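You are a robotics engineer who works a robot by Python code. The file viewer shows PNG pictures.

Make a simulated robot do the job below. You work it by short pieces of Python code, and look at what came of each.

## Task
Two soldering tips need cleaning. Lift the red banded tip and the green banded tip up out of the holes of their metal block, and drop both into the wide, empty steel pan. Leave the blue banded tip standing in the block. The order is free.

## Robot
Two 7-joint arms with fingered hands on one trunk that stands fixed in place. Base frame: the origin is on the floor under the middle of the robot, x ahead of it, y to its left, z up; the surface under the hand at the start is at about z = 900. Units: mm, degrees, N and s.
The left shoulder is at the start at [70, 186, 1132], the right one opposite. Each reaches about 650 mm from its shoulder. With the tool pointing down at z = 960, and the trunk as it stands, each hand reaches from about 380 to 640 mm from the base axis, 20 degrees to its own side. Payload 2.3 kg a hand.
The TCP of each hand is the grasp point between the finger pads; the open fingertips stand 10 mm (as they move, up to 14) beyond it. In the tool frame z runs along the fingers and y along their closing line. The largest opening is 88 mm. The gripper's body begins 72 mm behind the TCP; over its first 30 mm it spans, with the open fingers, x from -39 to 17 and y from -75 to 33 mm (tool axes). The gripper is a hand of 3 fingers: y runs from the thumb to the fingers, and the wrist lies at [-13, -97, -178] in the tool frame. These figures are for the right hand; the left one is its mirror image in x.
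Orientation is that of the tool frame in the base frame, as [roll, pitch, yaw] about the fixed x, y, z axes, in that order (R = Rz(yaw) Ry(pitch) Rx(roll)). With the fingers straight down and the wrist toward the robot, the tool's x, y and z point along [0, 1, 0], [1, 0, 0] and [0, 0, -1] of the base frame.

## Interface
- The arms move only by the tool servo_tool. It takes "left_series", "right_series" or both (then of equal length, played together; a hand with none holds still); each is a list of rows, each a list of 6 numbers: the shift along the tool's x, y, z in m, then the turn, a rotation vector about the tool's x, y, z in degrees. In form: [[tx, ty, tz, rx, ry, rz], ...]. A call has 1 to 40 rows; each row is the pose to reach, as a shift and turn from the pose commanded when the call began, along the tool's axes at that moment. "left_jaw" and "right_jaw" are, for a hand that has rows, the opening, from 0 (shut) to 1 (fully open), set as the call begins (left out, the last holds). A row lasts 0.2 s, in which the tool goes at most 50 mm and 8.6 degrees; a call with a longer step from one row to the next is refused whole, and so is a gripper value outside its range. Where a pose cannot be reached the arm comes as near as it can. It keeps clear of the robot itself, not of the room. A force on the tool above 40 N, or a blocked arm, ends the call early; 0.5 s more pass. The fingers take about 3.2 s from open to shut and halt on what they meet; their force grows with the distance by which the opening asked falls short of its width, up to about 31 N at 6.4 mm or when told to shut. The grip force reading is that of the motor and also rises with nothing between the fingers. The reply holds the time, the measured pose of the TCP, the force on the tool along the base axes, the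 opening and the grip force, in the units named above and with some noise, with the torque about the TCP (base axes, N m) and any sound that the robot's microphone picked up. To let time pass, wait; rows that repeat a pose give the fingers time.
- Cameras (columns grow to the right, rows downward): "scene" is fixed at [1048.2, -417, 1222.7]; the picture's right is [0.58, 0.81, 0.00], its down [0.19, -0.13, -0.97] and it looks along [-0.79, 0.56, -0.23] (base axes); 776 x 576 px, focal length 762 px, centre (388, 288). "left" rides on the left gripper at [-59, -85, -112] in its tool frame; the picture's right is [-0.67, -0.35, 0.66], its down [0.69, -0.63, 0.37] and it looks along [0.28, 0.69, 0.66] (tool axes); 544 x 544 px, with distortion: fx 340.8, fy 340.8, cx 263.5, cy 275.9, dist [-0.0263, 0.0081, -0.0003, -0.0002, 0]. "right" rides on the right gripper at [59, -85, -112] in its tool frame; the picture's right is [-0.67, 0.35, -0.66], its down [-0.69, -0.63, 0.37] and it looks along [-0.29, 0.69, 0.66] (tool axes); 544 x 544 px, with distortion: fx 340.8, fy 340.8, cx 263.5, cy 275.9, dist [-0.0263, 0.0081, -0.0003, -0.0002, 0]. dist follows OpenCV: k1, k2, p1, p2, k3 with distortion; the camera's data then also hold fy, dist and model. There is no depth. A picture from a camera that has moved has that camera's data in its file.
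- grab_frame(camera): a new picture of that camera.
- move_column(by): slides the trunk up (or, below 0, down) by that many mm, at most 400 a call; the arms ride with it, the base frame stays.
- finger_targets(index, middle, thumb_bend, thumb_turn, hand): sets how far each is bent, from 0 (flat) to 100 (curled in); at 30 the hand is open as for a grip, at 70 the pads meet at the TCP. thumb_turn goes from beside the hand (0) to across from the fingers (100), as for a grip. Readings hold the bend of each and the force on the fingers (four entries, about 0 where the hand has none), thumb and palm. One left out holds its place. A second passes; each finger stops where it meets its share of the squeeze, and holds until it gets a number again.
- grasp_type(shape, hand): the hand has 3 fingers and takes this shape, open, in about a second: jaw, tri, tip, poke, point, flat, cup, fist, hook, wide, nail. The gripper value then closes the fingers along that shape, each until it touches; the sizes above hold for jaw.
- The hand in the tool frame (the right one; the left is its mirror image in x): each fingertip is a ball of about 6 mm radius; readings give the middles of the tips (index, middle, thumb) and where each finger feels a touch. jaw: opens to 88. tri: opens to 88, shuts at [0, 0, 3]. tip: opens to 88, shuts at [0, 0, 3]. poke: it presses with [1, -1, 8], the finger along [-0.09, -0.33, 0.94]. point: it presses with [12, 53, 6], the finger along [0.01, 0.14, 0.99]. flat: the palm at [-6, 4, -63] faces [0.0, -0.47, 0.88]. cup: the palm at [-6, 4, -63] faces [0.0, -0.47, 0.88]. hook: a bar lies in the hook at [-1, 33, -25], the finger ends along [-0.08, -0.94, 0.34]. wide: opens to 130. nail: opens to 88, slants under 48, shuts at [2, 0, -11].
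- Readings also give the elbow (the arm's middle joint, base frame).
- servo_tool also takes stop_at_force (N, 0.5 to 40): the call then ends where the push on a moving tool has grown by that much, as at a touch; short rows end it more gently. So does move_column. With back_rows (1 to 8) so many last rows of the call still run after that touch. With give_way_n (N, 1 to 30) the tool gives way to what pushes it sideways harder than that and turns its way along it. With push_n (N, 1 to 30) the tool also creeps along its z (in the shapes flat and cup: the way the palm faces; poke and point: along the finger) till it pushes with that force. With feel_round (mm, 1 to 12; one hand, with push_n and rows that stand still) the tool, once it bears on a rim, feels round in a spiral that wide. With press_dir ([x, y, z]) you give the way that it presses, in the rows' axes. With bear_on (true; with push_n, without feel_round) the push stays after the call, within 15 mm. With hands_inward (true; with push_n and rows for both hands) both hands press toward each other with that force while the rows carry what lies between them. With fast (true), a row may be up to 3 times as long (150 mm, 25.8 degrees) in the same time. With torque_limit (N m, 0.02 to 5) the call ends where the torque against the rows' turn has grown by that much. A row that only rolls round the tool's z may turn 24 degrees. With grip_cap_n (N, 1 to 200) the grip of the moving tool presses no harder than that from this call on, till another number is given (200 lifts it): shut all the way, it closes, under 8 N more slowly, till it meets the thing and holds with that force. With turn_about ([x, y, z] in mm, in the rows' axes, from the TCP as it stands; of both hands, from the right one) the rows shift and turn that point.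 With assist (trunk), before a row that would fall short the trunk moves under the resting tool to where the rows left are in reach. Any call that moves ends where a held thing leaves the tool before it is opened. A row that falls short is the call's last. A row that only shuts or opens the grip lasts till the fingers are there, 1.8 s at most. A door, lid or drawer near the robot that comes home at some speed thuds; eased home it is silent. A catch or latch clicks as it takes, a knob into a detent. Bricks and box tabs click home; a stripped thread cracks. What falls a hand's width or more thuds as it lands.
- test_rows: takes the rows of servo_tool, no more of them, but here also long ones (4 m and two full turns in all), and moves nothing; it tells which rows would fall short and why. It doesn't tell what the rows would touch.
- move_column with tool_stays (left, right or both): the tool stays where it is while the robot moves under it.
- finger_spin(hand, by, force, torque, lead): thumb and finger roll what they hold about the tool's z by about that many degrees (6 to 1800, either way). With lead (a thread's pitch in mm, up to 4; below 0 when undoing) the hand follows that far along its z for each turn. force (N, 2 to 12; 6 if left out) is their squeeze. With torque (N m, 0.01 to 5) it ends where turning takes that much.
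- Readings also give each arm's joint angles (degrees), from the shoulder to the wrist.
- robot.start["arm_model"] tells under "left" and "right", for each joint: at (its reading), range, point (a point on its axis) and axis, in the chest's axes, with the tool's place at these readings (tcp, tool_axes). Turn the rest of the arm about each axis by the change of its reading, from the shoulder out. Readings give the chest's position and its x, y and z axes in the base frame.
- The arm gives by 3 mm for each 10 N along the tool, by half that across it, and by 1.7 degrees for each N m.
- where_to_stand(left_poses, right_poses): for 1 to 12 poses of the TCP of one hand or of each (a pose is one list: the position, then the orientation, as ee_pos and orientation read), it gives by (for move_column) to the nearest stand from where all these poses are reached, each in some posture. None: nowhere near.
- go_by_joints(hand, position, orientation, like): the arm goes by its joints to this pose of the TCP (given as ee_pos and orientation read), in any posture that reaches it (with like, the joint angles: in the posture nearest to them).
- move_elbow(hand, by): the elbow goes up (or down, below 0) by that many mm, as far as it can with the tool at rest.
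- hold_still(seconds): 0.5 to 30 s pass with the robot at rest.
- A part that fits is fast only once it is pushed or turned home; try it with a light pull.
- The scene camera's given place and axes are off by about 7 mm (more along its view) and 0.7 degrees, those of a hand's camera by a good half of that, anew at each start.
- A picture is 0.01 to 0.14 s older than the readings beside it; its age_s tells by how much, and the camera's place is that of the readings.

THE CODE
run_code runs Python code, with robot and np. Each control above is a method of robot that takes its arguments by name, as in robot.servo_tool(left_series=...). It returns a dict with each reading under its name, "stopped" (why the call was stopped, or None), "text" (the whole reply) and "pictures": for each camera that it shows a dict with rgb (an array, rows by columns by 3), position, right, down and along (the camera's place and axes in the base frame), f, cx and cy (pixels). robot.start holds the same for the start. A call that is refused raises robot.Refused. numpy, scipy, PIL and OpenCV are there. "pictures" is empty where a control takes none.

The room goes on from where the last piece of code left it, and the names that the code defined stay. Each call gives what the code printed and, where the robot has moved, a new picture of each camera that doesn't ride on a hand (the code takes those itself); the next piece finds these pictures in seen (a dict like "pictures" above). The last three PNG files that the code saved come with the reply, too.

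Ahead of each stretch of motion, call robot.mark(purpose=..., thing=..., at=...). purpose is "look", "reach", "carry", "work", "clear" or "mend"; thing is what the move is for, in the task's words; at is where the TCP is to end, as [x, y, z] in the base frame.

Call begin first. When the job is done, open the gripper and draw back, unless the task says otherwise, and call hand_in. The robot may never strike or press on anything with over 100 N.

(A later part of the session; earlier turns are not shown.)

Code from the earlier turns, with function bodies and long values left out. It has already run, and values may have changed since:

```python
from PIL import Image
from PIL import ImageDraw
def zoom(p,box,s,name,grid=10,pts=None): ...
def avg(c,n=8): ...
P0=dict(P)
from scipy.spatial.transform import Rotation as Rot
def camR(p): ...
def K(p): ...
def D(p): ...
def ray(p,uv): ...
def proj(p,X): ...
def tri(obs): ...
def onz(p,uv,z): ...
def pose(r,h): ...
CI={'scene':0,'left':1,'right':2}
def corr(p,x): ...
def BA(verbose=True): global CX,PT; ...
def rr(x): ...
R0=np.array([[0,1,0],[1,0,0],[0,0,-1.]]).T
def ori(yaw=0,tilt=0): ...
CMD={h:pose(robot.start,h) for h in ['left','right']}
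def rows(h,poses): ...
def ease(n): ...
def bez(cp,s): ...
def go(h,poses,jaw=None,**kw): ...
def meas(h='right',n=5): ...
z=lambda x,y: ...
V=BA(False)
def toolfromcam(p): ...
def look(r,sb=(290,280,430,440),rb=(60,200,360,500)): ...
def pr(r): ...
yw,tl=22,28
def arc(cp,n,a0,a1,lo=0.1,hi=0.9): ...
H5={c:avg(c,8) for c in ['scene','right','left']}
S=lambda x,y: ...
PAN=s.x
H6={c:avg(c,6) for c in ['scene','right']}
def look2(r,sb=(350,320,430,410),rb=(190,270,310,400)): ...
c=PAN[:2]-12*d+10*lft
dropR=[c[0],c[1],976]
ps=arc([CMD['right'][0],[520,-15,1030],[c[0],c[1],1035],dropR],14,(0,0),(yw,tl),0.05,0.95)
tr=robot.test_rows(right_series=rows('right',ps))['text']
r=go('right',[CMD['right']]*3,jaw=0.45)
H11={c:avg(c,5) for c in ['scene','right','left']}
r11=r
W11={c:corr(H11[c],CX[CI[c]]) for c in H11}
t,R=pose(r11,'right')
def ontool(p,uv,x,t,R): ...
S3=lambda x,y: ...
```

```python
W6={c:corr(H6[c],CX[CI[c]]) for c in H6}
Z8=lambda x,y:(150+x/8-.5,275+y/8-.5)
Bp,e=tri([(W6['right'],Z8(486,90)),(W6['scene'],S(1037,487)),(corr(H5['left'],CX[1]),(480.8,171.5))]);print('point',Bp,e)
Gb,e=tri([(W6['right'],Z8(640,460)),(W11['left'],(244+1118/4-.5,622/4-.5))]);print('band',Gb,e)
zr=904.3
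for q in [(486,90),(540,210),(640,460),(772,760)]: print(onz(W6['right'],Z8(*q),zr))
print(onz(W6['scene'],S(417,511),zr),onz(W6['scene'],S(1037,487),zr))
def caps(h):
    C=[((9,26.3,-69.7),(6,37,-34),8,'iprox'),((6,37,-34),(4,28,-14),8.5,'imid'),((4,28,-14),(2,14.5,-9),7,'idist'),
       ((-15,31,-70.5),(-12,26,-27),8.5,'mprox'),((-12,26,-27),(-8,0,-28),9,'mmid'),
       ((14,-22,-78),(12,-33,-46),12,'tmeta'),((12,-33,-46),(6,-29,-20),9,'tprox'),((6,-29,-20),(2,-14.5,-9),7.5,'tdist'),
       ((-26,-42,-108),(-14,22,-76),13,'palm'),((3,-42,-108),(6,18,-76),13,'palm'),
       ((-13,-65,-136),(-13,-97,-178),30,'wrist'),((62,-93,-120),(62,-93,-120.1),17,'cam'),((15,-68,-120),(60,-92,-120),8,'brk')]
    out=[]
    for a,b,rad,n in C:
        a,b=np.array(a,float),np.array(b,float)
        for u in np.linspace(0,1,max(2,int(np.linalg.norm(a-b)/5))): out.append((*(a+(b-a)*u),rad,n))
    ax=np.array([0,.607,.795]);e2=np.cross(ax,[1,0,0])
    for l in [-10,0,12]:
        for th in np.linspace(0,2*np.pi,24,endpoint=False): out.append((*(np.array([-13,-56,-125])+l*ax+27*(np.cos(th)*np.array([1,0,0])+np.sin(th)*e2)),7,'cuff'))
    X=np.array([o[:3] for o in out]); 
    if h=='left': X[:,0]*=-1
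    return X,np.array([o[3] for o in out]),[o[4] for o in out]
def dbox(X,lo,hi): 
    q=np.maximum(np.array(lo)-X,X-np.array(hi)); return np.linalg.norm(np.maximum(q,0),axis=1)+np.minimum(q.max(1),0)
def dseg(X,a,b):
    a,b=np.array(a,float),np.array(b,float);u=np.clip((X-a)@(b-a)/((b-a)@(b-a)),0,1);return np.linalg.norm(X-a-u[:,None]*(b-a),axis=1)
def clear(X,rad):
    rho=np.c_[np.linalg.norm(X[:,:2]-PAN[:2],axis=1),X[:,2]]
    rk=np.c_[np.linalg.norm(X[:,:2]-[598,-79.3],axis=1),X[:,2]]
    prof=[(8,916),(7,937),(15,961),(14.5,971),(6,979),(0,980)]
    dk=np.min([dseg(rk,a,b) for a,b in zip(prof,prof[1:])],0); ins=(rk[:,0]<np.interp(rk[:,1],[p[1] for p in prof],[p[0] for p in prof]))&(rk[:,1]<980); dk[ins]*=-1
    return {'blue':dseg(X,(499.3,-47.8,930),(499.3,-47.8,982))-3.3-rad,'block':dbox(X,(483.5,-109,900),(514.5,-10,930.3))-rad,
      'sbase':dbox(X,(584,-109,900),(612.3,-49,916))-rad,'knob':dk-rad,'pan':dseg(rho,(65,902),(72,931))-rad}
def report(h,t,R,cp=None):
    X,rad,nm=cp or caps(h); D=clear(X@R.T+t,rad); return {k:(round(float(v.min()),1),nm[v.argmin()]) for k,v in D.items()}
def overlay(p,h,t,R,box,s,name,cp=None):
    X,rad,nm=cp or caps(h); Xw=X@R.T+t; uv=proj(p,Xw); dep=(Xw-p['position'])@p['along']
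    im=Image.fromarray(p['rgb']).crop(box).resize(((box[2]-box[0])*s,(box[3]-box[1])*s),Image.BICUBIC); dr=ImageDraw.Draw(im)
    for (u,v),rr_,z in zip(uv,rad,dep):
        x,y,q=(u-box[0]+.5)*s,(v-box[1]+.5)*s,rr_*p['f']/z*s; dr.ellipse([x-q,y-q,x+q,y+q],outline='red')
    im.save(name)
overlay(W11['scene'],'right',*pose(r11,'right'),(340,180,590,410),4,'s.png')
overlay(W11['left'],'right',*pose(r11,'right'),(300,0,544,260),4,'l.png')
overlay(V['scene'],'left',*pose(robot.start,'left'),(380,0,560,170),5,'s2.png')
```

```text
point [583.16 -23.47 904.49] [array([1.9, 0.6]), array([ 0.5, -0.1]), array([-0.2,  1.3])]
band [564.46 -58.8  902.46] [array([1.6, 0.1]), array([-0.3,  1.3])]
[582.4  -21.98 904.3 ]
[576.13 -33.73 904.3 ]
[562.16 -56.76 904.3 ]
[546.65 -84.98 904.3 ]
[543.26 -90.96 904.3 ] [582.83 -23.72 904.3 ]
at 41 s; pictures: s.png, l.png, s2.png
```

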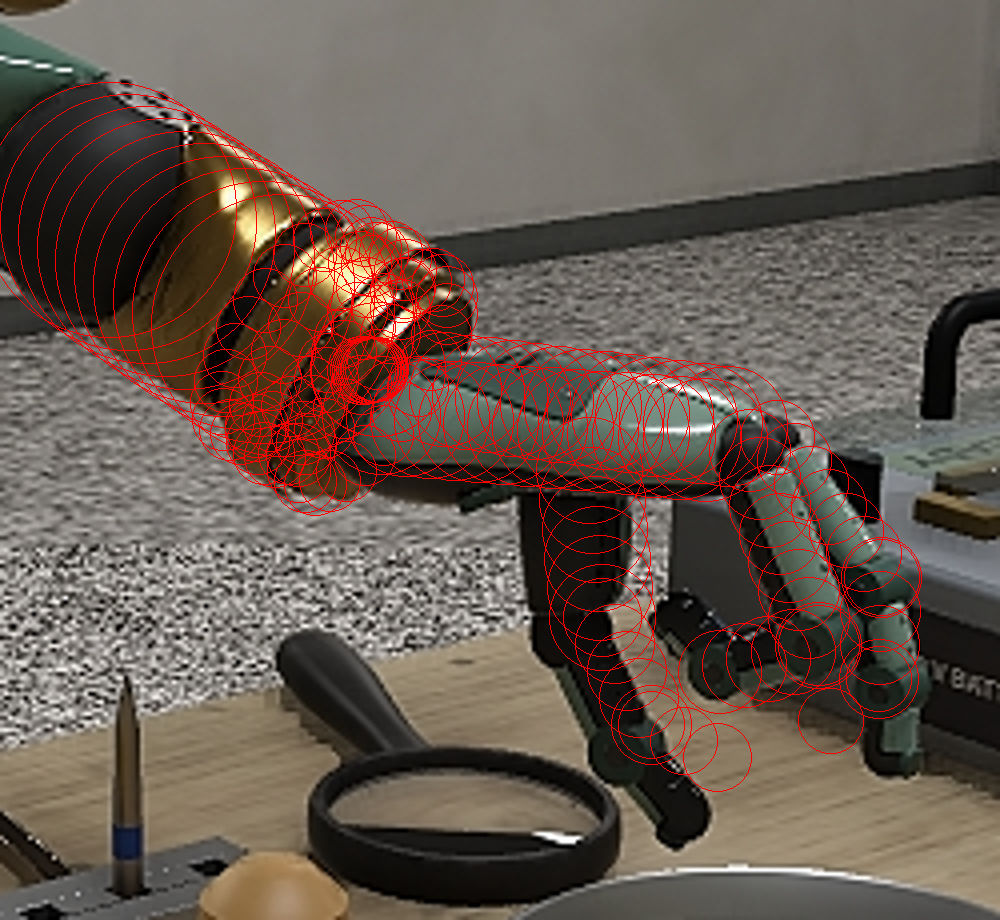

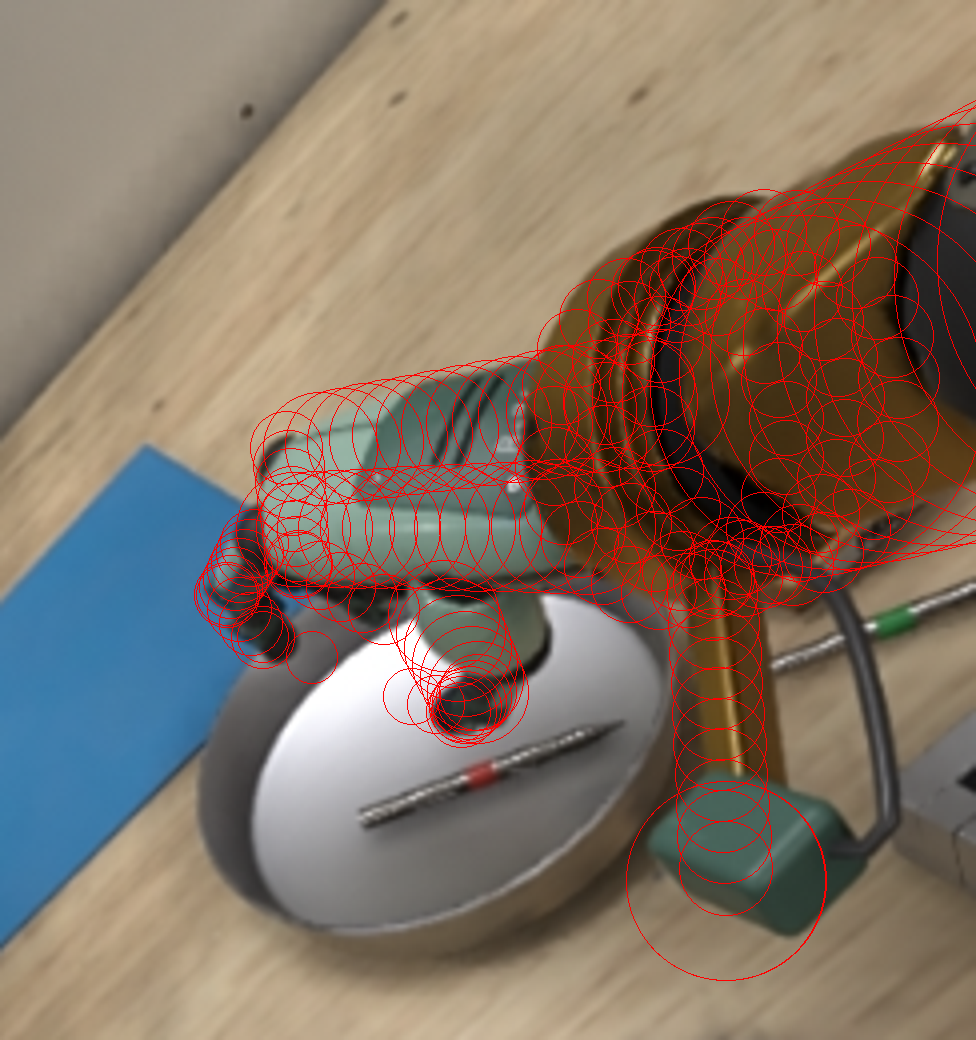

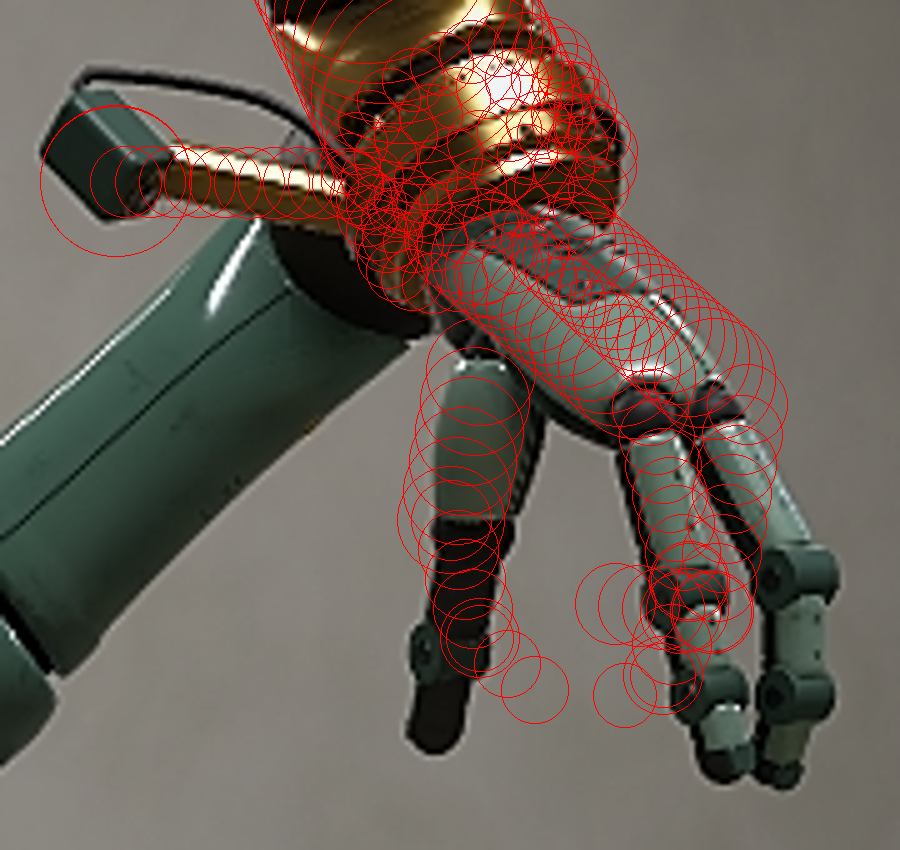

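```python
A=np.array([543.0,-91.3,904.3]);B=np.array([582.8,-22.9,904.3]);ud=(B-A)/np.linalg.norm(B-A); yaw0=np.degrees(np.arctan2(ud[1],ud[0]))-90;print(yaw0)
def ori3(yaw,tilt,roll): # roll>0: hand body leans to the left
    return Rot.from_euler('z',yaw,degrees=True).as_matrix()@Rot.from_euler('x',-roll,degrees=True).as_matrix()@Rot.from_euler('y',-tilt,degrees=True).as_matrix()@R0
for h in ['left','right']:
    cp=caps(h); sg=-1 if h=='left' else 1
    for i,n in enumerate(cp[2]):
        if n in('tmeta','tprox'): cp[0][i,0]*=.5
    print(h)
    for roll in [-20,-10,0,10,15,20,25]:
        best=[]
        for s_ in range(10,66,3):
            for dy in [-20,-10,0,10,20]:
                R=ori3(yaw0+dy,0,roll); m=A+ud*s_; m[2]=907; t=m-R@[2*sg,0,-11]
                rep=report(h,t,R,cp); best.append((min(v[0] for v in rep.values()),s_,dy,rep))
        for dy in [0,10,20]:
            b=max([x for x in best if abs(x[2])==dy],key=lambda x:x[0]); print(roll,b)
```

```text
-30.193898589660527
left
-20 (-3.2, 22, 0, {'blue': (8.6, 'cuff'), 'block': (-3.2, 'tmeta'), 'sbase': (-2.4, 'imid'), 'knob': (-1.7, 'mprox'), 'pan': (47.0, 'mmid')})
-20 (-2.0, 25, -10, {'blue': (6.5, 'cuff'), 'block': (-2.0, 'tmeta'), 'sbase': (-0.0, 'imid'), 'knob': (0.3, 'mprox'), 'pan': (47.6, 'mmid')})
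-20 (0.5, 28, -20, {'blue': (2.4, 'palm'), 'block': (0.5, 'tmeta'), 'sbase': (2.7, 'mmid'), 'knob': (2.1, 'mmid'), 'pan': (45.0, 'mmid')})
-10 (-3.9, 13, 0, {'blue': (7.8, 'cuff'), 'block': (-3.9, 'tprox'), 'sbase': (1.3, 'imid'), 'knob': (-2.3, 'mprox'), 'pan': (52.8, 'mmid')})
-10 (-1.0, 16, -10, {'blue': (6.6, 'cuff'), 'block': (-1.0, 'tprox'), 'sbase': (2.0, 'mmid'), 'knob': (-0.6, 'mprox'), 'pan': (53.4, 'mmid')})
-10 (1.7, 19, -20, {'blue': (8.2, 'cuff'), 'block': (2.0, 'tmeta'), 'sbase': (2.2, 'mmid'), 'knob': (1.7, 'mprox'), 'pan': (50.9, 'mmid')})
0 (-7.8, 34, 0, {'blue': (13.0, 'cuff'), 'block': (7.1, 'tmeta'), 'sbase': (-7.8, 'imid'), 'knob': (-6.6, 'imid'), 'pan': (28.8, 'mprox')})
0 (-4.7, 10, -10, {'blue': (7.9, 'cuff'), 'block': (-0.8, 'tprox'), 'sbase': (1.0, 'mmid'), 'knob': (-4.7, 'mprox'), 'pan': (56.5, 'mmid')})
0 (-1.8, 10, -20, {'blue': (11.5, 'cuff'), 'block': (2.8, 'tprox'), 'sbase': (2.1, 'mmid'), 'knob': (-1.8, 'palm'), 'pan': (57.0, 'mmid')})
10 (-6.2, 25, 0, {'blue': (13.7, 'tmeta'), 'block': (6.0, 'tprox'), 'sbase': (-6.2, 'imid'), 'knob': (-5.9, 'iprox'), 'pan': (32.1, 'mprox')})
10 (-4.8, 16, 10, {'blue': (7.3, 'cuff'), 'block': (-1.1, 'tprox'), 'sbase': (-4.2, 'imid'), 'knob': (-4.8, 'mprox'), 'pan': (35.9, 'mprox')})
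10 (-4.3, 13, 20, {'blue': (7.7, 'cuff'), 'block': (-4.2, 'tprox'), 'sbase': (-4.3, 'imid'), 'knob': (-2.4, 'iprox'), 'pan': (34.6, 'mprox')})
15 (-6.6, 22, 0, {'blue': (13.8, 'tmeta'), 'block': (5.4, 'tprox'), 'sbase': (-6.2, 'mmid'), 'knob': (-6.6, 'iprox'), 'pan': (31.5, 'mprox')})
15 (-4.1, 13, 10, {'blue': (7.9, 'cuff'), 'block': (-1.9, 'tprox'), 'sbase': (-4.1, 'mmid'), 'knob': (-3.2, 'mprox'), 'pan': (35.1, 'mprox')})
15 (-4.4, 13, 20, {'blue': (6.8, 'cuff'), 'block': (-3.9, 'tprox'), 'sbase': (-4.4, 'imid'), 'knob': (-3.2, 'iprox'), 'pan': (31.1, 'mprox')})
20 (-6.9, 13, 0, {'blue': (11.9, 'tmeta'), 'block': (1.8, 'tprox'), 'sbase': (-6.1, 'mmid'), 'knob': (-6.9, 'mprox'), 'pan': (34.1, 'palm')})
20 (-3.7, 10, 10, {'blue': (8.9, 'cuff'), 'block': (-2.8, 'tprox'), 'sbase': (-3.7, 'mmid'), 'knob': (-3.0, 'iprox'), 'pan': (33.6, 'mprox')})
20 (-4.6, 13, 20, {'blue': (6.7, 'cuff'), 'block': (-3.6, 'tprox'), 'sbase': (-4.6, 'imid'), 'knob': (-4.1, 'imid'), 'pan': (27.1, 'mprox')})
25 (-5.3, 10, 0, {'blue': (11.9, 'tmeta'), 'block': (0.9, 'tprox'), 'sbase': (-5.3, 'mmid'), 'knob': (-4.9, 'iprox'), 'pan': (30.1, 'palm')})
25 (-4.1, 10, 10, {'blue': (9.9, 'tmeta'), 'block': (-2.1, 'tprox'), 'sbase': (-4.1, 'mmid'), 'knob': (-4.0, 'iprox'), 'pan': (27.9, 'palm')})
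25 (-4.7, 10, 20, {'blue': (6.8, 'palm'), 'block': (-4.7, 'tprox'), 'sbase': (-3.3, 'imid'), 'knob': (-2.8, 'imid'), 'pan': (25.4, 'mprox')})
right
-20 (-1.9, 16, 0, {'blue': (12.5, 'tmeta'), 'block': (-1.9, 'tprox'), 'sbase': (-1.9, 'imid'), 'knob': (8.7, 'imid'), 'pan': (63.3, 'imid')})
-20 (0.0, 16, -10, {'blue': (10.5, 'tmeta'), 'block': (0.0, 'tprox'), 'sbase': (1.3, 'imid'), 'knob': (13.7, 'imid'), 'pan': (62.8, 'tdist')})
-20 (3.3, 19, -20, {'blue': (6.4, 'palm'), 'block': (3.3, 'tmeta'), 'sbase': (3.8, 'imid'), 'knob': (15.7, 'imid'), 'pan': (55.1, 'tdist')})
-10 (-1.4, 13, 0, {'blue': (11.8, 'tmeta'), 'block': (-1.4, 'tprox'), 'sbase': (-1.2, 'imid'), 'knob': (7.9, 'iprox'), 'pan': (64.9, 'imid')})
-10 (1.5, 13, -10, {'blue': (8.0, 'cuff'), 'block': (1.5, 'tprox'), 'sbase': (1.7, 'imid'), 'knob': (12.7, 'iprox'), 'pan': (63.9, 'tmeta')})
-10 (5.1, 13, -20, {'blue': (6.8, 'cuff'), 'block': (5.1, 'tmeta'), 'sbase': (5.4, 'imid'), 'knob': (17.6, 'iprox'), 'pan': (58.2, 'tmeta')})
0 (-1.0, 10, 0, {'blue': (8.1, 'cuff'), 'block': (-1.0, 'tprox'), 'sbase': (-0.6, 'imid'), 'knob': (2.4, 'iprox'), 'pan': (64.3, 'iprox')})
0 (2.1, 10, -10, {'blue': (6.7, 'cuff'), 'block': (2.5, 'tprox'), 'sbase': (2.1, 'imid'), 'knob': (6.5, 'iprox'), 'pan': (60.6, 'tmeta')})
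0 (5.3, 10, -20, {'blue': (7.6, 'cuff'), 'block': (6.6, 'tprox'), 'sbase': (5.3, 'imid'), 'knob': (10.8, 'palm'), 'pan': (54.9, 'tmeta')})
10 (-4.1, 10, 0, {'blue': (6.6, 'cuff'), 'block': (0.7, 'tprox'), 'sbase': (-1.5, 'imid'), 'knob': (-4.1, 'iprox'), 'pan': (57.5, 'iprox')})
10 (-2.7, 10, -10, {'blue': (8.2, 'cuff'), 'block': (4.0, 'tprox'), 'sbase': (0.4, 'imid'), 'knob': (-2.7, 'iprox'), 'pan': (54.2, 'tmeta')})
10 (0.2, 10, -20, {'blue': (10.9, 'cuff'), 'block': (7.9, 'tprox'), 'sbase': (3.0, 'imid'), 'knob': (0.2, 'palm'), 'pan': (48.8, 'tmeta')})
15 (-6.6, 10, 0, {'blue': (7.4, 'cuff'), 'block': (1.1, 'tprox'), 'sbase': (-1.9, 'imid'), 'knob': (-6.6, 'iprox'), 'pan': (53.1, 'palm')})
15 (-2.6, 64, 10, {'blue': (26.7, 'cuff'), 'block': (23.5, 'tmeta'), 'sbase': (-2.6, 'imid'), 'knob': (7.3, 'mprox'), 'pan': (-1.5, 'iprox')})
15 (-3.0, 58, 20, {'blue': (14.7, 'cuff'), 'block': (17.1, 'tmeta'), 'sbase': (-3.0, 'imid'), 'knob': (6.8, 'mprox'), 'pan': (-1.8, 'iprox')})
20 (-7.1, 64, 0, {'blue': (43.2, 'cuff'), 'block': (28.6, 'tprox'), 'sbase': (-7.1, 'imid'), 'knob': (6.5, 'mprox'), 'pan': (2.1, 'iprox')})
20 (-3.6, 10, 10, {'blue': (7.2, 'cuff'), 'block': (-1.3, 'tprox'), 'sbase': (-3.6, 'imid'), 'knob': (-3.6, 'imid'), 'pan': (44.2, 'iprox')})
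20 (-4.3, 58, 20, {'blue': (20.5, 'cuff'), 'block': (17.2, 'tmeta'), 'sbase': (-2.8, 'imid'), 'knob': (9.5, 'mmid'), 'pan': (-4.3, 'iprox')})
25 (-6.7, 10, 0, {'blue': (10.9, 'cuff'), 'block': (1.8, 'tprox'), 'sbase': (-3.8, 'imid'), 'knob': (-6.7, 'iprox'), 'pan': (42.0, 'palm')})
25 (-4.9, 61, 10, {'blue': (38.5, 'cuff'), 'block': (23.2, 'tmeta'), 'sbase': (-4.9, 'imid'), 'knob': (9.8, 'mmid'), 'pan': (-3.7, 'iprox')})
25 (-5.2, 55, 20, {'blue': (24.3, 'cuff'), 'block': (15.8, 'tmeta'), 'sbase': (-5.2, 'imid'), 'knob': (8.8, 'mmid'), 'pan': (-3.9, 'iprox')})
at 41 s; pictures: none, as the robot has not moved
```

```python
def capsn(h):
    cp=caps(h)
    for i,n in enumerate(cp[2]):
        if n in('tmeta','tprox'): cp[0][i,0]*=.5
    return cp
def gpose(h,s_,dy,roll,off,tilt=0,zc=907,tipc=(2,0,-9)):
    sg=-1 if h=='left' else 1
    R=ori3(yaw0+dy,tilt,roll); m=A+ud*s_; m[2]=zc; return m-R@[tipc[0]*sg,tipc[1]+off,tipc[2]],R
cp=capsn('right')
for dy in [-10,-15,-20,-25]:
  for roll in [-10,-20]:
    for s_ in [12,18,24]:
      b=max([(min(v[0] for v in report('right',*gpose('right',s_,dy,roll,off),cp).values()),off) for off in [-3,-1.5,0,1.5,3]])
      print(dy,roll,s_,b,{k:v[0] for k,v in report('right',*gpose('right',s_,dy,roll,b[1]),cp).items()})
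for dy,roll in [(-15,-10),(-20,-10),(-20,-20),(-25,-15)]:
    t,R=gpose('right',15,dy,roll,0)
    ps=[([600,10,1020],ori3(5,20,0)),(t+[0,0,110],R),(t+[0,0,50],R),(t,R)]
    print(dy,roll,t,robot.test_rows(right_series=rows('right',ps))['text'])
```

```text
-10 -10 12 (1.7, -1.5) {'blue': 9.7, 'block': 1.9, 'sbase': 1.7, 'knob': 13.3, 'pan': 64.8}
-10 -10 18 (1.5, 3) {'blue': 9.3, 'block': 1.5, 'sbase': 2.1, 'knob': 9.0, 'pan': 59.7}
-10 -10 24 (-0.8, 3) {'blue': 9.6, 'block': 4.5, 'sbase': -0.8, 'knob': 4.2, 'pan': 54.1}
-10 -20 12 (0.4, -3) {'blue': 14.1, 'block': 0.4, 'sbase': 1.9, 'knob': 16.9, 'pan': 66.6}
-10 -20 18 (1.1, 0) {'blue': 10.3, 'block': 1.1, 'sbase': 1.2, 'knob': 12.2, 'pan': 61.2}
-10 -20 24 (0.5, 3) {'blue': 8.1, 'block': 1.8, 'sbase': 0.5, 'knob': 8.4, 'pan': 56.0}
-15 -10 12 (3.5, -1.5) {'blue': 7.8, 'block': 3.6, 'sbase': 3.5, 'knob': 16.0, 'pan': 62.4}
-15 -10 18 (3.4, 3) {'blue': 9.4, 'block': 3.4, 'sbase': 3.7, 'knob': 11.3, 'pan': 56.9}
-15 -10 24 (0.8, 3) {'blue': 9.7, 'block': 6.4, 'sbase': 0.8, 'knob': 6.4, 'pan': 51.4}
-15 -20 12 (1.6, -3) {'blue': 12.6, 'block': 1.6, 'sbase': 3.9, 'knob': 19.5, 'pan': 64.4}
-15 -20 18 (2.6, 0) {'blue': 9.9, 'block': 2.6, 'sbase': 3.0, 'knob': 14.5, 'pan': 58.8}
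-15 -20 24 (2.1, 3) {'blue': 6.8, 'block': 3.5, 'sbase': 2.1, 'knob': 10.6, 'pan': 53.3}
-20 -10 12 (5.4, -1.5) {'blue': 7.5, 'block': 5.4, 'sbase': 5.5, 'knob': 18.7, 'pan': 59.9}
-20 -10 18 (5.4, 3) {'blue': 9.4, 'block': 5.5, 'sbase': 5.4, 'knob': 13.5, 'pan': 54.2}
-20 -10 24 (2.4, 3) {'blue': 9.0, 'block': 8.5, 'sbase': 2.4, 'knob': 8.6, 'pan': 48.6}
-20 -20 12 (3.1, -3) {'blue': 9.4, 'block': 3.1, 'sbase': 6.1, 'knob': 22.2, 'pan': 62.2}
-20 -20 18 (4.1, -1.5) {'blue': 7.8, 'block': 4.6, 'sbase': 4.1, 'knob': 16.7, 'pan': 56.4}
-20 -20 24 (4.0, 3) {'blue': 4.3, 'block': 4.7, 'sbase': 4.0, 'knob': 12.5, 'pan': 50.6}
-25 -10 12 (7.3, -1.5) {'blue': 7.6, 'block': 7.3, 'sbase': 7.7, 'knob': 21.4, 'pan': 57.2}
-25 -10 18 (7.3, 3) {'blue': 9.4, 'block': 7.8, 'sbase': 7.3, 'knob': 15.8, 'pan': 51.1}
-25 -10 24 (4.3, 3) {'blue': 5.1, 'block': 10.7, 'sbase': 4.3, 'knob': 10.8, 'pan': 45.6}
-25 -20 12 (4.3, -3) {'blue': 7.4, 'block': 4.3, 'sbase': 8.5, 'knob': 24.9, 'pan': 60.0}
-25 -20 18 (5.8, -1.5) {'blue': 6.6, 'block': 5.8, 'sbase': 6.4, 'knob': 19.3, 'pan': 54.0}
-25 -20 24 (4.0, 0) {'blue': 4.0, 'block': 7.3, 'sbase': 4.3, 'knob': 14.1, 'pan': 48.2}
-15 -10 [550.26 -78.62 897.79] every row is in reach
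right fingertips at the last pose, as now bent (base frame): [[567.0, -98.0, 895.0], [537.0, -87.0, 936.0], [530.0, -60.0, 895.0]]
-20 -10 [550.23 -78.6  897.79] every row is in reach
right fingertips at the last pose, as now bent (base frame): [[566.0, -99.0, 895.0], [536.0, -86.0, 936.0], [532.0, -58.0, 895.0]]
-20 -20 [551.46 -77.57 897.86] every row is in reach
right fingertips at the last pose, as now bent (base frame): [[567.0, -98.0, 895.0], [532.0, -89.0, 933.0], [533.0, -57.0, 896.0]]
-25 -15 [550.87 -78.11 897.79] every row is in reach
right fingertips at the last pose, as now bent (base frame): [[565.0, -100.0, 895.0], [533.0, -86.0, 934.0], [534.0, -56.0, 896.0]]
at 41 s; pictures: scene
```

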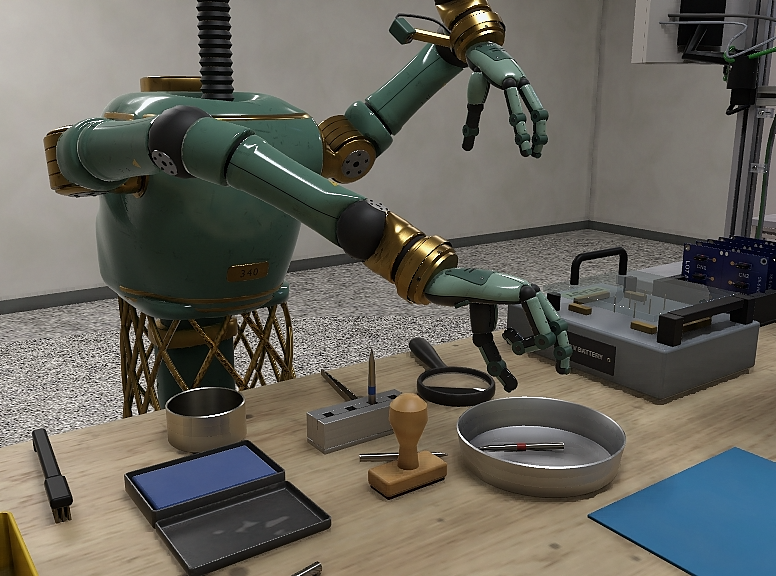

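```python
robot.mark(purpose='mend',thing='green banded tip',at=[550,-78,898])
r=robot.grasp_type(shape='nail',hand='right'); pr(r)
ps=arc([CMD['right'][0],[612,40,1005],[596,15,1022]],6,(yw,tl),(12,22),0,1)
r=go('right',ps,jaw=0.2)
H12={c:avg(c,4) for c in ['scene','right','left']}; r12=r
W12={c:corr(H12[c],CX[CI[c]]) for c in H12}
t,R=pose(r12,'right'); ft=np.array(r['right_fingertips'])@R.T+t
u,v=proj(W12['scene'],t)[0].astype(int); box12=(u-70,v-100,u+60,v+25);print(box12)
zoom(H12['scene'],box12,8,'s.png',pts=proj(W12['scene'],ft))
overlay(W12['scene'],'right',t,R,box12,8,'s2.png',cp)
zoom(H12['right'],(160,180,460,480),3,'r.png',pts=proj(W12['right'],ft),grid=20)
```

```text
t: 42.3
right_ee_pos: [617.6, 45.7, 974.3]
right_orientation: [152.0, -0.1, 111.8]
right_wrist_force: [-0.1, 0.1, 0.0]
right_moment: [-0.01, 0.02, 0.0]
right_grip_width: 82.8
right_grasp_force: 0.0
right_shape: nail
right_bend: [31.0, 93.0, 33.0, 98.0]
right_finger forces: [0.0, 0.0, 0.0, 0.0, 0.1, 0.0]
right_fingertips: [[-0.4, 49.7, 1.9], [-7.1, -2.5, -40.0], [0.3, -50.4, 0.3]]
right_joint angles: [103.2, -8.2, 37.2, 47.7, -130.2, -13.5, 98.0]
t: 44.5
right_ee_pos: [595.7, 14.5, 1021.1]
right_orientation: [158.0, 0.0, 101.9]
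right_wrist_force: [-0.2, 0.0, 0.8]
right_moment: [0.0, -0.01, 0.0]
right_grip_width: 16.7
right_grasp_force: 0.0
right_shape: nail
right_bend: [72.0, 94.0, 50.0, 100.0]
right_finger forces: [0.0, 0.0, 0.0, 0.0, 0.1, 0.0]
right_fingertips: [[2.1, 13.4, -10.6], [-8.0, -2.8, -40.5], [2.4, -15.3, -11.8]]
right_joint angles: [120.1, -7.3, 33.2, 63.0, -102.3, -22.4, 86.7]
right_elbow: [274.9, -143.2, 1229.8]
right joints allow a turn about the tool's z of: [40.0, -10.0]
trunk travel left (down, up): [-690.0, 150.0]
chest position: [6.1, 1.5, 1133.5]
chest axes: [[1.0, 0.0, -0.0053], [0.0, 1.0, -0.0018], [0.0053, 0.0018, 1.0]]
(np.int64(424), np.int64(223), np.int64(554), np.int64(348))
at 45 s; pictures: scene, s.png, s2.png, r.png
```

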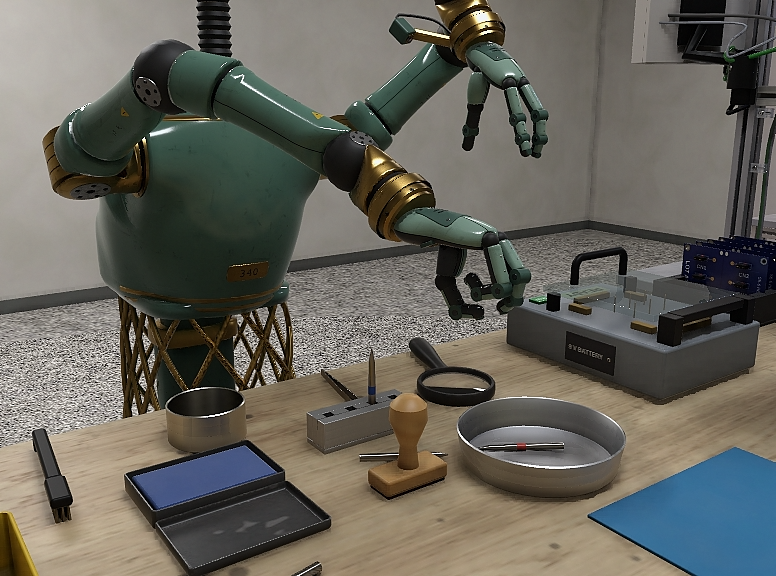

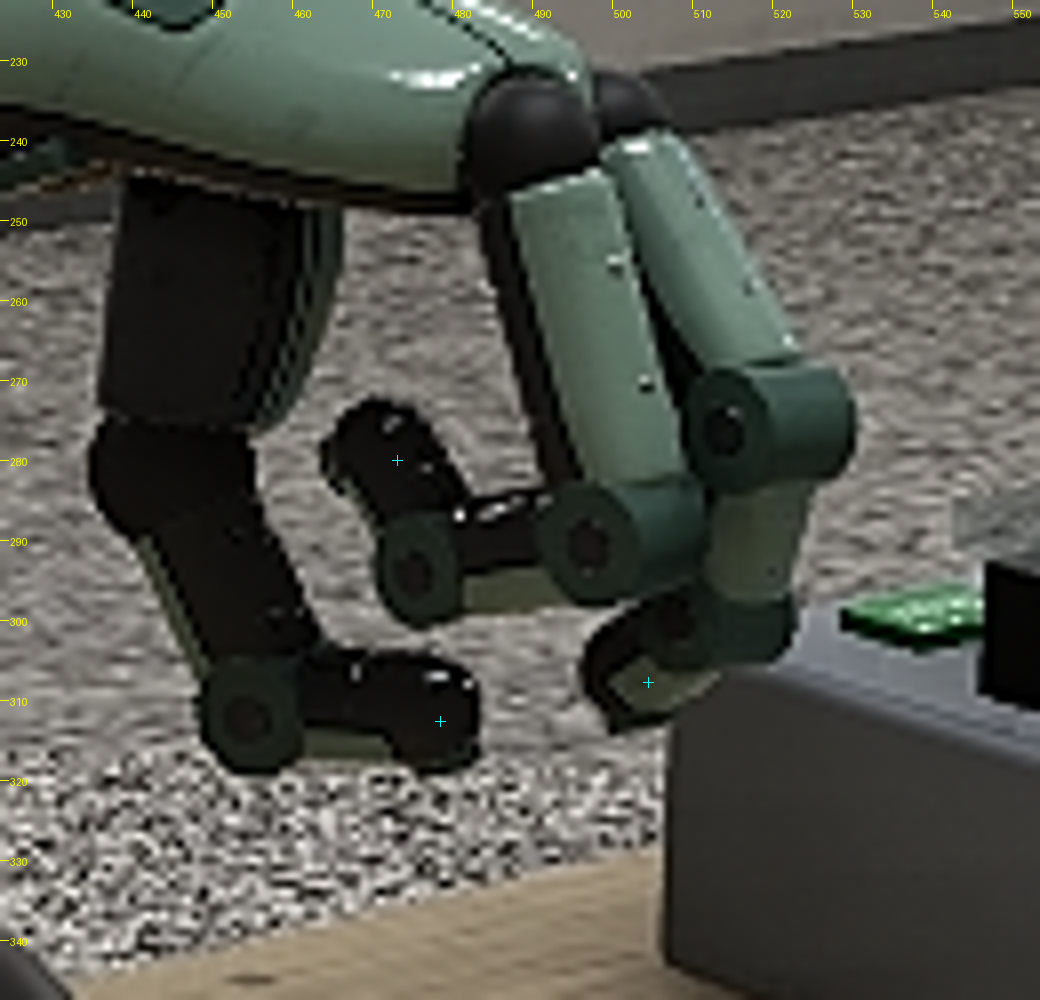

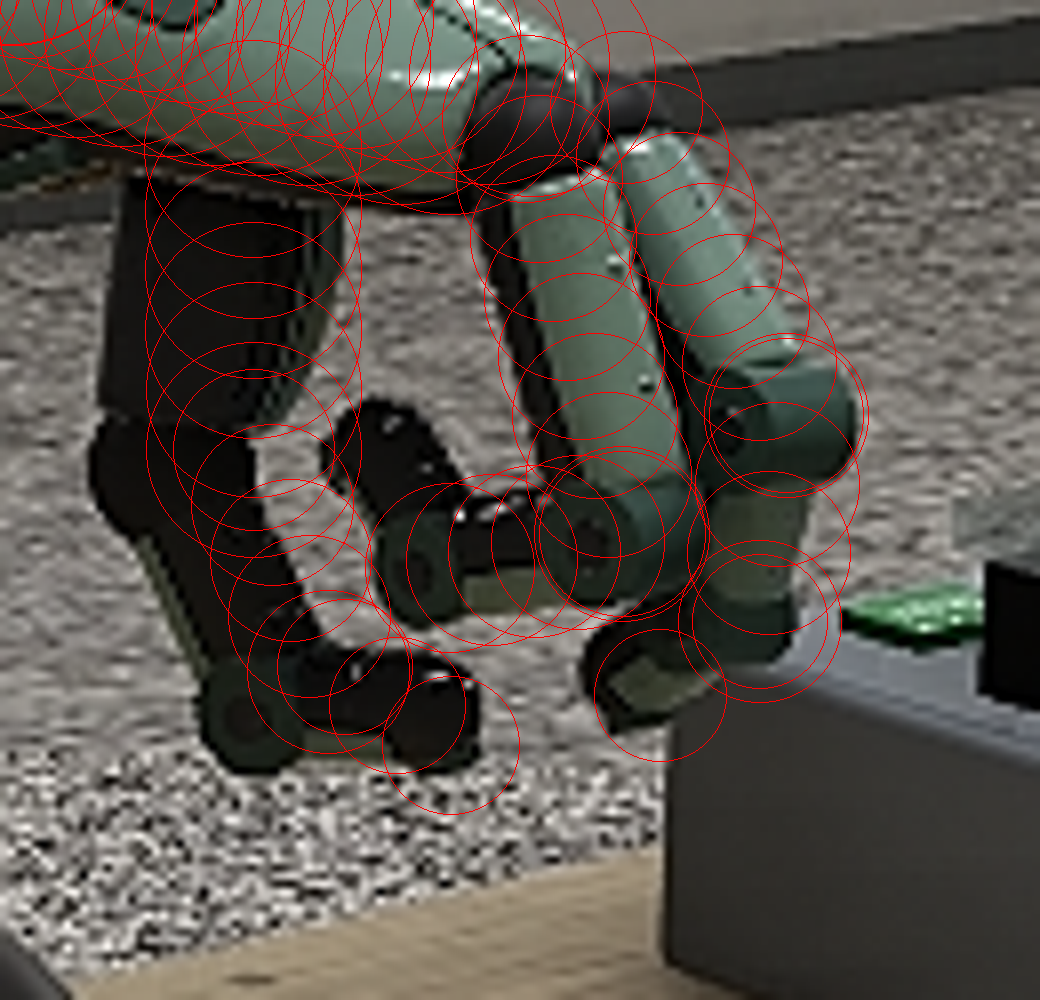

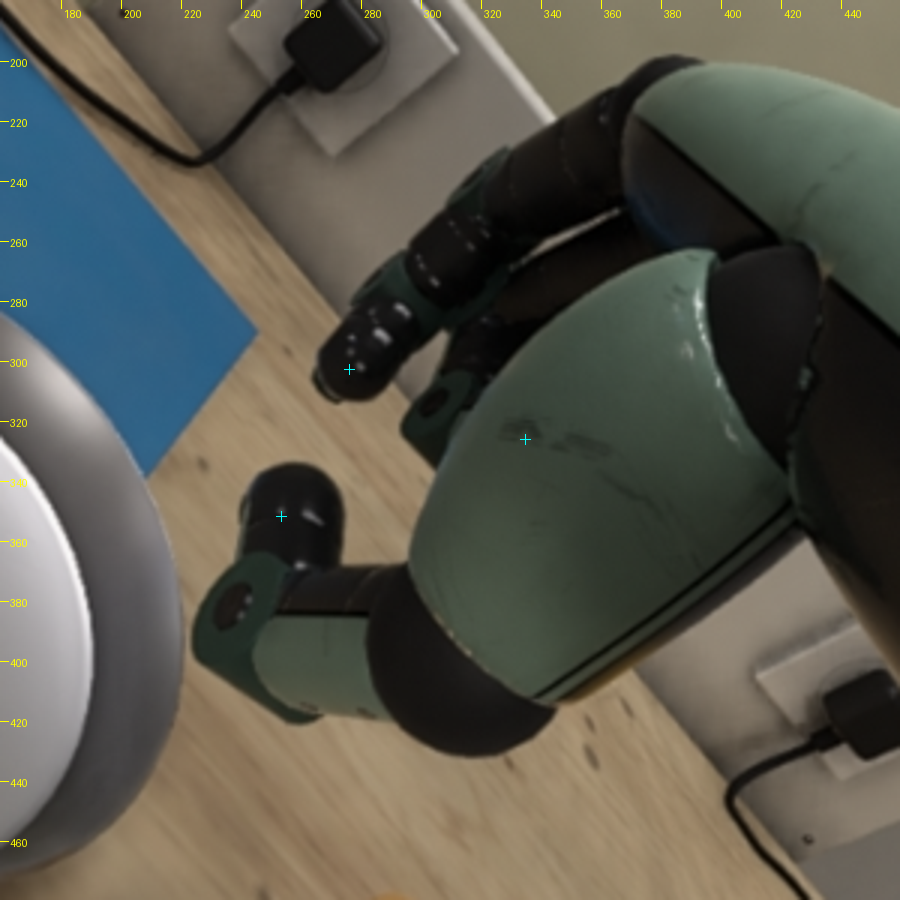

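```python
t,R=pose(r12,'right')
for n,a,b in [('tIP',(275,708),(255,640)),('tMCP',(172,465),(470,650)),('iDIP',(722,628),(400,290)),('iPIP',(772,422),(495,210)),('ttip',(428,708),(293,513)),('itip',(630,668),(355,362))]:
    X,e=tri([(W12['scene'],(424+a[0]/8-.5,223+a[1]/8-.5)),(W12['right'],(160+b[0]/3-.5,180+b[1]/3-.5))]);print(n,R.T@(X-t),e)
def capsn(h):
    C=[((9,26.3,-69.7),(6,36,-33.5),8,'iprox'),((6,36,-33.5),(3.5,24,-15),7.5,'imid'),((3.5,24,-15),(2,13,-11),6.5,'idist'),
       ((-15,31,-70.5),(-12,26,-27),8.5,'mprox'),((-12,26,-27),(-8,0,-28),8.5,'mmid'),
       ((6,-22,-78),(5,-41,-48),11.5,'tmeta'),((5,-41,-48),(3,-34.5,-19),8.5,'tprox'),((3,-34.5,-19),(2,-15.3,-12),7,'tdist'),
       ((-26,-42,-108),(-14,22,-76),13,'palm'),((3,-42,-108),(6,18,-76),13,'palm'),
       ((-13,-65,-136),(-13,-97,-178),30,'wrist'),((62,-93,-120),(62,-93,-120.1),17,'cam'),((15,-68,-120),(60,-92,-120),8,'brk')]
    out=[]
    for a,b,rad,n in C:
        a,b=np.array(a,float),np.array(b,float)
        for u in np.linspace(0,1,max(2,int(np.linalg.norm(a-b)/3))): out.append((*(a+(b-a)*u),rad,n))
    ax=np.array([0,.607,.795]);e2=np.cross(ax,[1,0,0])
    for l in [-10,0,12]:
        for th in np.linspace(0,2*np.pi,36,endpoint=False): out.append((*(np.array([-13,-56,-125])+l*ax+27*(np.cos(th)*np.array([1,0,0])+np.sin(th)*e2)),7,'cuff'))
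    X=np.array([o[:3] for o in out]); 
    if h=='left': X[:,0]*=-1
    return X,np.array([o[3] for o in out]),[o[4] for o in out]
cp=capsn('right'); TC=(2.2,-1,-11.3)
overlay(W12['scene'],'right',t,R,(350,160,554,348),5,'s2.png',cp)
for dy in [-10,-15,-20,-25,-30]:
  for roll in [0,-5,-10,-15]:
    L=[]
    for s_ in [9,12,15,18,21,24,27,30]:
      for off in [-3,-1.5,0,1.5,3]:
        rep=report('right',*gpose('right',s_,dy,roll,off,tipc=TC),cp); L.append((min(v[0] for v in rep.values()),s_,off,rep))
    print(dy,roll,max(L,key=lambda x:x[0]-.3*abs(x[2])))
```

```text
tIP [  1.2  -35.16 -17.73] [array([ 1. , -0.3]), array([0.3, 2.9])]
tMCP [ -3.14 -36.92 -46.87] [array([ 0.3, -0.1]), array([0.3, 1.2])]
iDIP [  2.31  26.37 -15.41] [array([ 1.6, -1.7]), array([-0.9,  4. ])]
iPIP [  4.11  36.21 -33.67] [array([-0.1,  0.1]), array([ 0.1, -0.3])]
ttip [  1.87 -15.45 -13.68] [array([ 0.4, -0.2]), array([0. , 1.1])]
itip [  2.8   12.04 -12.93] [array([ 0.8, -0.6]), array([-0.3,  1.9])]
-10 0 (0.5, 15, 0, {'blue': (6.1, 'cuff'), 'block': (0.5, 'tprox'), 'sbase': (1.5, 'imid'), 'knob': (2.0, 'iprox'), 'pan': (59.0, 'tmeta')})
-10 -5 (0.6, 18, 0, {'blue': (5.8, 'cuff'), 'block': (0.6, 'tprox'), 'sbase': (0.9, 'imid'), 'knob': (3.7, 'iprox'), 'pan': (59.4, 'tmeta')})
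-10 -10 (0.3, 21, 0, {'blue': (5.6, 'cuff'), 'block': (0.6, 'tprox'), 'sbase': (0.3, 'imid'), 'knob': (5.4, 'iprox'), 'pan': (59.1, 'tprox')})
-10 -15 (-0.3, 24, 0, {'blue': (5.6, 'cuff'), 'block': (0.6, 'tprox'), 'sbase': (-0.3, 'imid'), 'knob': (7.1, 'iprox'), 'pan': (57.3, 'tprox')})
-15 0 (2.8, 15, 0, {'blue': (6.8, 'cuff'), 'block': (2.8, 'tprox'), 'sbase': (3.1, 'imid'), 'knob': (4.2, 'iprox'), 'pan': (55.6, 'tmeta')})
-15 -5 (2.5, 18, 0, {'blue': (6.4, 'cuff'), 'block': (2.7, 'tprox'), 'sbase': (2.5, 'imid'), 'knob': (6.1, 'iprox'), 'pan': (56.0, 'tmeta')})
-15 -10 (1.9, 21, 0, {'blue': (6.0, 'cuff'), 'block': (2.6, 'tprox'), 'sbase': (1.9, 'imid'), 'knob': (7.9, 'iprox'), 'pan': (56.1, 'tprox')})
-15 -15 (1.3, 24, 0, {'blue': (5.5, 'cuff'), 'block': (2.5, 'tprox'), 'sbase': (1.3, 'imid'), 'knob': (9.7, 'iprox'), 'pan': (54.4, 'tprox')})
-20 0 (4.8, 15, 0, {'blue': (7.8, 'cuff'), 'block': (5.3, 'tprox'), 'sbase': (4.8, 'imid'), 'knob': (6.5, 'iprox'), 'pan': (52.2, 'tmeta')})
-20 -5 (4.3, 18, 0, {'blue': (7.5, 'cuff'), 'block': (5.1, 'tprox'), 'sbase': (4.3, 'imid'), 'knob': (8.6, 'iprox'), 'pan': (52.6, 'tmeta')})
-20 -10 (4.2, 18, -1.5, {'blue': (5.6, 'cuff'), 'block': (4.3, 'tprox'), 'sbase': (4.2, 'imid'), 'knob': (13.0, 'iprox'), 'pan': (55.7, 'tmeta')})
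-20 -15 (3.6, 21, -1.5, {'blue': (5.3, 'cuff'), 'block': (4.1, 'tprox'), 'sbase': (3.6, 'imid'), 'knob': (14.7, 'iprox'), 'pan': (54.3, 'tprox')})
-25 0 (7.1, 12, -1.5, {'blue': (7.4, 'cuff'), 'block': (7.3, 'tprox'), 'sbase': (7.1, 'imid'), 'knob': (10.3, 'palm'), 'pan': (51.7, 'tmeta')})
-25 -5 (6.9, 15, -1.5, {'blue': (7.0, 'cuff'), 'block': (7.0, 'tprox'), 'sbase': (6.9, 'imid'), 'knob': (13.4, 'palm'), 'pan': (52.0, 'tmeta')})
-25 -10 (6.4, 21, 1.5, {'blue': (6.7, 'palm'), 'block': (6.4, 'tprox'), 'sbase': (6.5, 'imid'), 'knob': (13.0, 'iprox'), 'pan': (49.5, 'tmeta')})
-25 -15 (5.8, 21, -1.5, {'blue': (6.8, 'palm'), 'block': (5.8, 'tmeta'), 'sbase': (5.8, 'imid'), 'knob': (17.4, 'iprox'), 'pan': (51.5, 'tprox')})
-30 0 (8.8, 12, 0, {'blue': (8.8, 'palm'), 'block': (9.3, 'tprox'), 'sbase': (10.0, 'imid'), 'knob': (12.2, 'palm'), 'pan': (48.2, 'tmeta')})
-30 -5 (7.4, 12, 0, {'blue': (8.4, 'palm'), 'block': (7.4, 'tprox'), 'sbase': (11.2, 'imid'), 'knob': (17.8, 'palm'), 'pan': (51.3, 'tmeta')})
-30 -10 (7.7, 15, -1.5, {'blue': (7.7, 'cuff'), 'block': (7.7, 'tmeta'), 'sbase': (10.1, 'imid'), 'knob': (20.8, 'palm'), 'pan': (51.8, 'tmeta')})
-30 -15 (7.4, 21, -3, {'blue': (7.4, 'palm'), 'block': (8.1, 'tmeta'), 'sbase': (7.4, 'imid'), 'knob': (20.2, 'imid'), 'pan': (48.8, 'tprox')})
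at 45 s; pictures: s2.png
```

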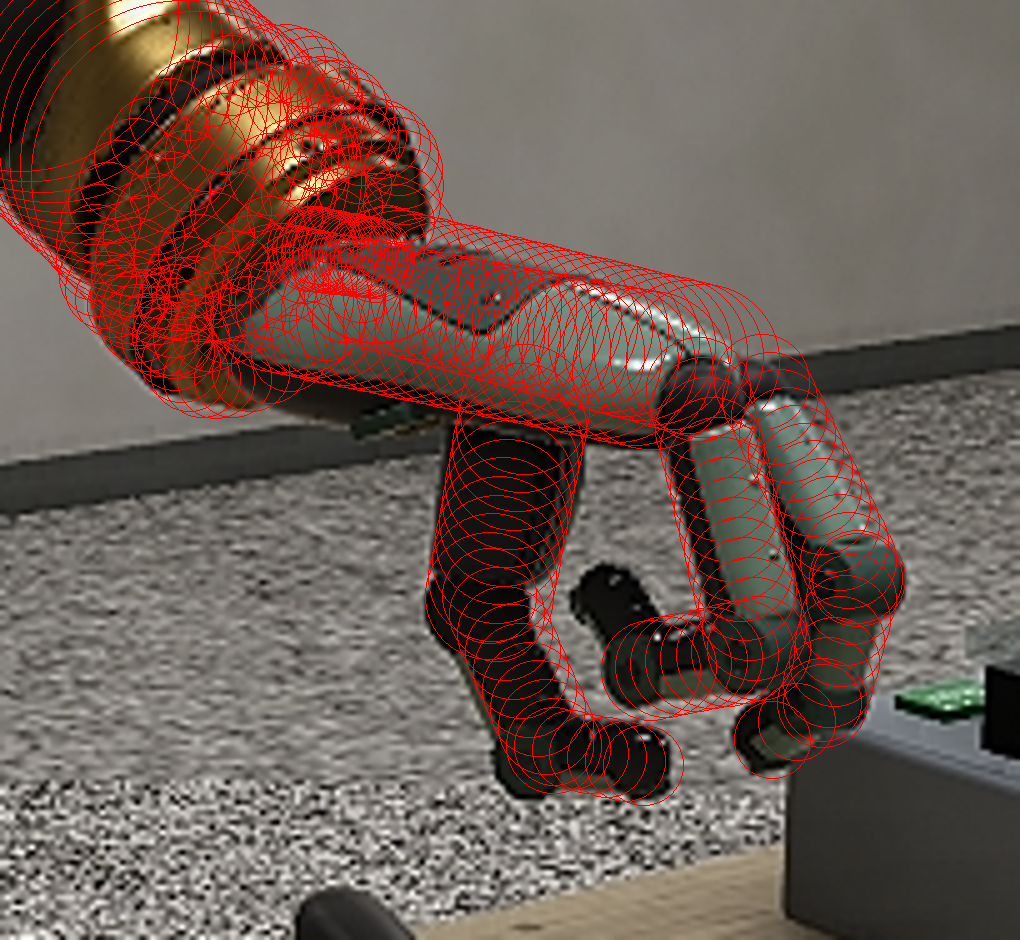

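```python
tg,Rg=gpose('right',18,-20,-6,0,tipc=TC); print(tg,Rot.from_matrix(Rg).as_euler('xyz',degrees=True))
for dz in [0,5,10,15,20,25,30,35,40,50,60,70,80,90,100]:
    print(dz,{k:v[0] for k,v in report('right',tg+[0,0,dz],Rg,cp).items()},'| along tool',{k:v[0] for k,v in report('right',tg-Rg[:,2]*dz,Rg,cp).items()})
```

```text
[551.92 -77.15 895.53] [180.    -6.    39.81]
0 {'blue': 7.4, 'block': 4.8, 'sbase': 4.4, 'knob': 9.5, 'pan': 53.2} | along tool {'blue': 7.4, 'block': 4.8, 'sbase': 4.4, 'knob': 9.5, 'pan': 53.2}
5 {'blue': 10.8, 'block': 5.7, 'sbase': 6.4, 'knob': 9.2, 'pan': 54.3} | along tool {'blue': 10.8, 'block': 5.3, 'sbase': 6.8, 'knob': 9.7, 'pan': 54.8}
10 {'blue': 11.6, 'block': 6.5, 'sbase': 8.5, 'knob': 9.1, 'pan': 54.1} | along tool {'blue': 10.8, 'block': 5.7, 'sbase': 9.2, 'knob': 10.1, 'pan': 55.1}
15 {'blue': 11.6, 'block': 7.3, 'sbase': 10.6, 'knob': 8.9, 'pan': 53.9} | along tool {'blue': 10.4, 'block': 6.1, 'sbase': 11.6, 'knob': 10.5, 'pan': 55.5}
20 {'blue': 11.6, 'block': 8.2, 'sbase': 13.8, 'knob': 8.9, 'pan': 54.0} | along tool {'blue': 9.9, 'block': 6.6, 'sbase': 14.9, 'knob': 11.0, 'pan': 56.1}
25 {'blue': 11.6, 'block': 10.2, 'sbase': 17.5, 'knob': 8.9, 'pan': 54.5} | along tool {'blue': 9.5, 'block': 8.4, 'sbase': 18.7, 'knob': 11.5, 'pan': 57.1}
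30 {'blue': 11.6, 'block': 13.1, 'sbase': 21.6, 'knob': 8.9, 'pan': 55.4} | along tool {'blue': 9.1, 'block': 11.3, 'sbase': 22.8, 'knob': 12.1, 'pan': 58.4}
35 {'blue': 11.6, 'block': 16.7, 'sbase': 26.0, 'knob': 9.1, 'pan': 56.7} | along tool {'blue': 8.7, 'block': 14.9, 'sbase': 27.2, 'knob': 12.7, 'pan': 60.1}
40 {'blue': 11.7, 'block': 20.8, 'sbase': 30.5, 'knob': 9.3, 'pan': 58.3} | along tool {'blue': 8.4, 'block': 18.9, 'sbase': 31.7, 'knob': 13.5, 'pan': 62.1}
50 {'blue': 14.1, 'block': 29.5, 'sbase': 39.8, 'knob': 9.8, 'pan': 62.5} | along tool {'blue': 10.3, 'block': 27.7, 'sbase': 41.0, 'knob': 15.0, 'pan': 67.0}
60 {'blue': 17.9, 'block': 38.8, 'sbase': 49.2, 'knob': 10.7, 'pan': 67.2} | along tool {'blue': 13.5, 'block': 36.8, 'sbase': 50.6, 'knob': 16.8, 'pan': 72.5}
70 {'blue': 19.6, 'block': 48.1, 'sbase': 58.4, 'knob': 13.4, 'pan': 72.6} | along tool {'blue': 14.7, 'block': 45.1, 'sbase': 60.2, 'knob': 19.8, 'pan': 78.3}
80 {'blue': 22.1, 'block': 56.9, 'sbase': 67.9, 'knob': 19.5, 'pan': 78.8} | along tool {'blue': 17.0, 'block': 54.0, 'sbase': 69.7, 'knob': 25.4, 'pan': 84.9}
90 {'blue': 27.0, 'block': 66.0, 'sbase': 77.4, 'knob': 26.8, 'pan': 85.7} | along tool {'blue': 22.0, 'block': 63.1, 'sbase': 79.2, 'knob': 32.8, 'pan': 92.1}
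100 {'blue': 33.5, 'block': 75.4, 'sbase': 87.1, 'knob': 34.2, 'pan': 93.2} | along tool {'blue': 28.9, 'block': 72.4, 'sbase': 88.9, 'knob': 40.7, 'pan': 99.7}
at 45 s; pictures: none, as the robot has not moved
```

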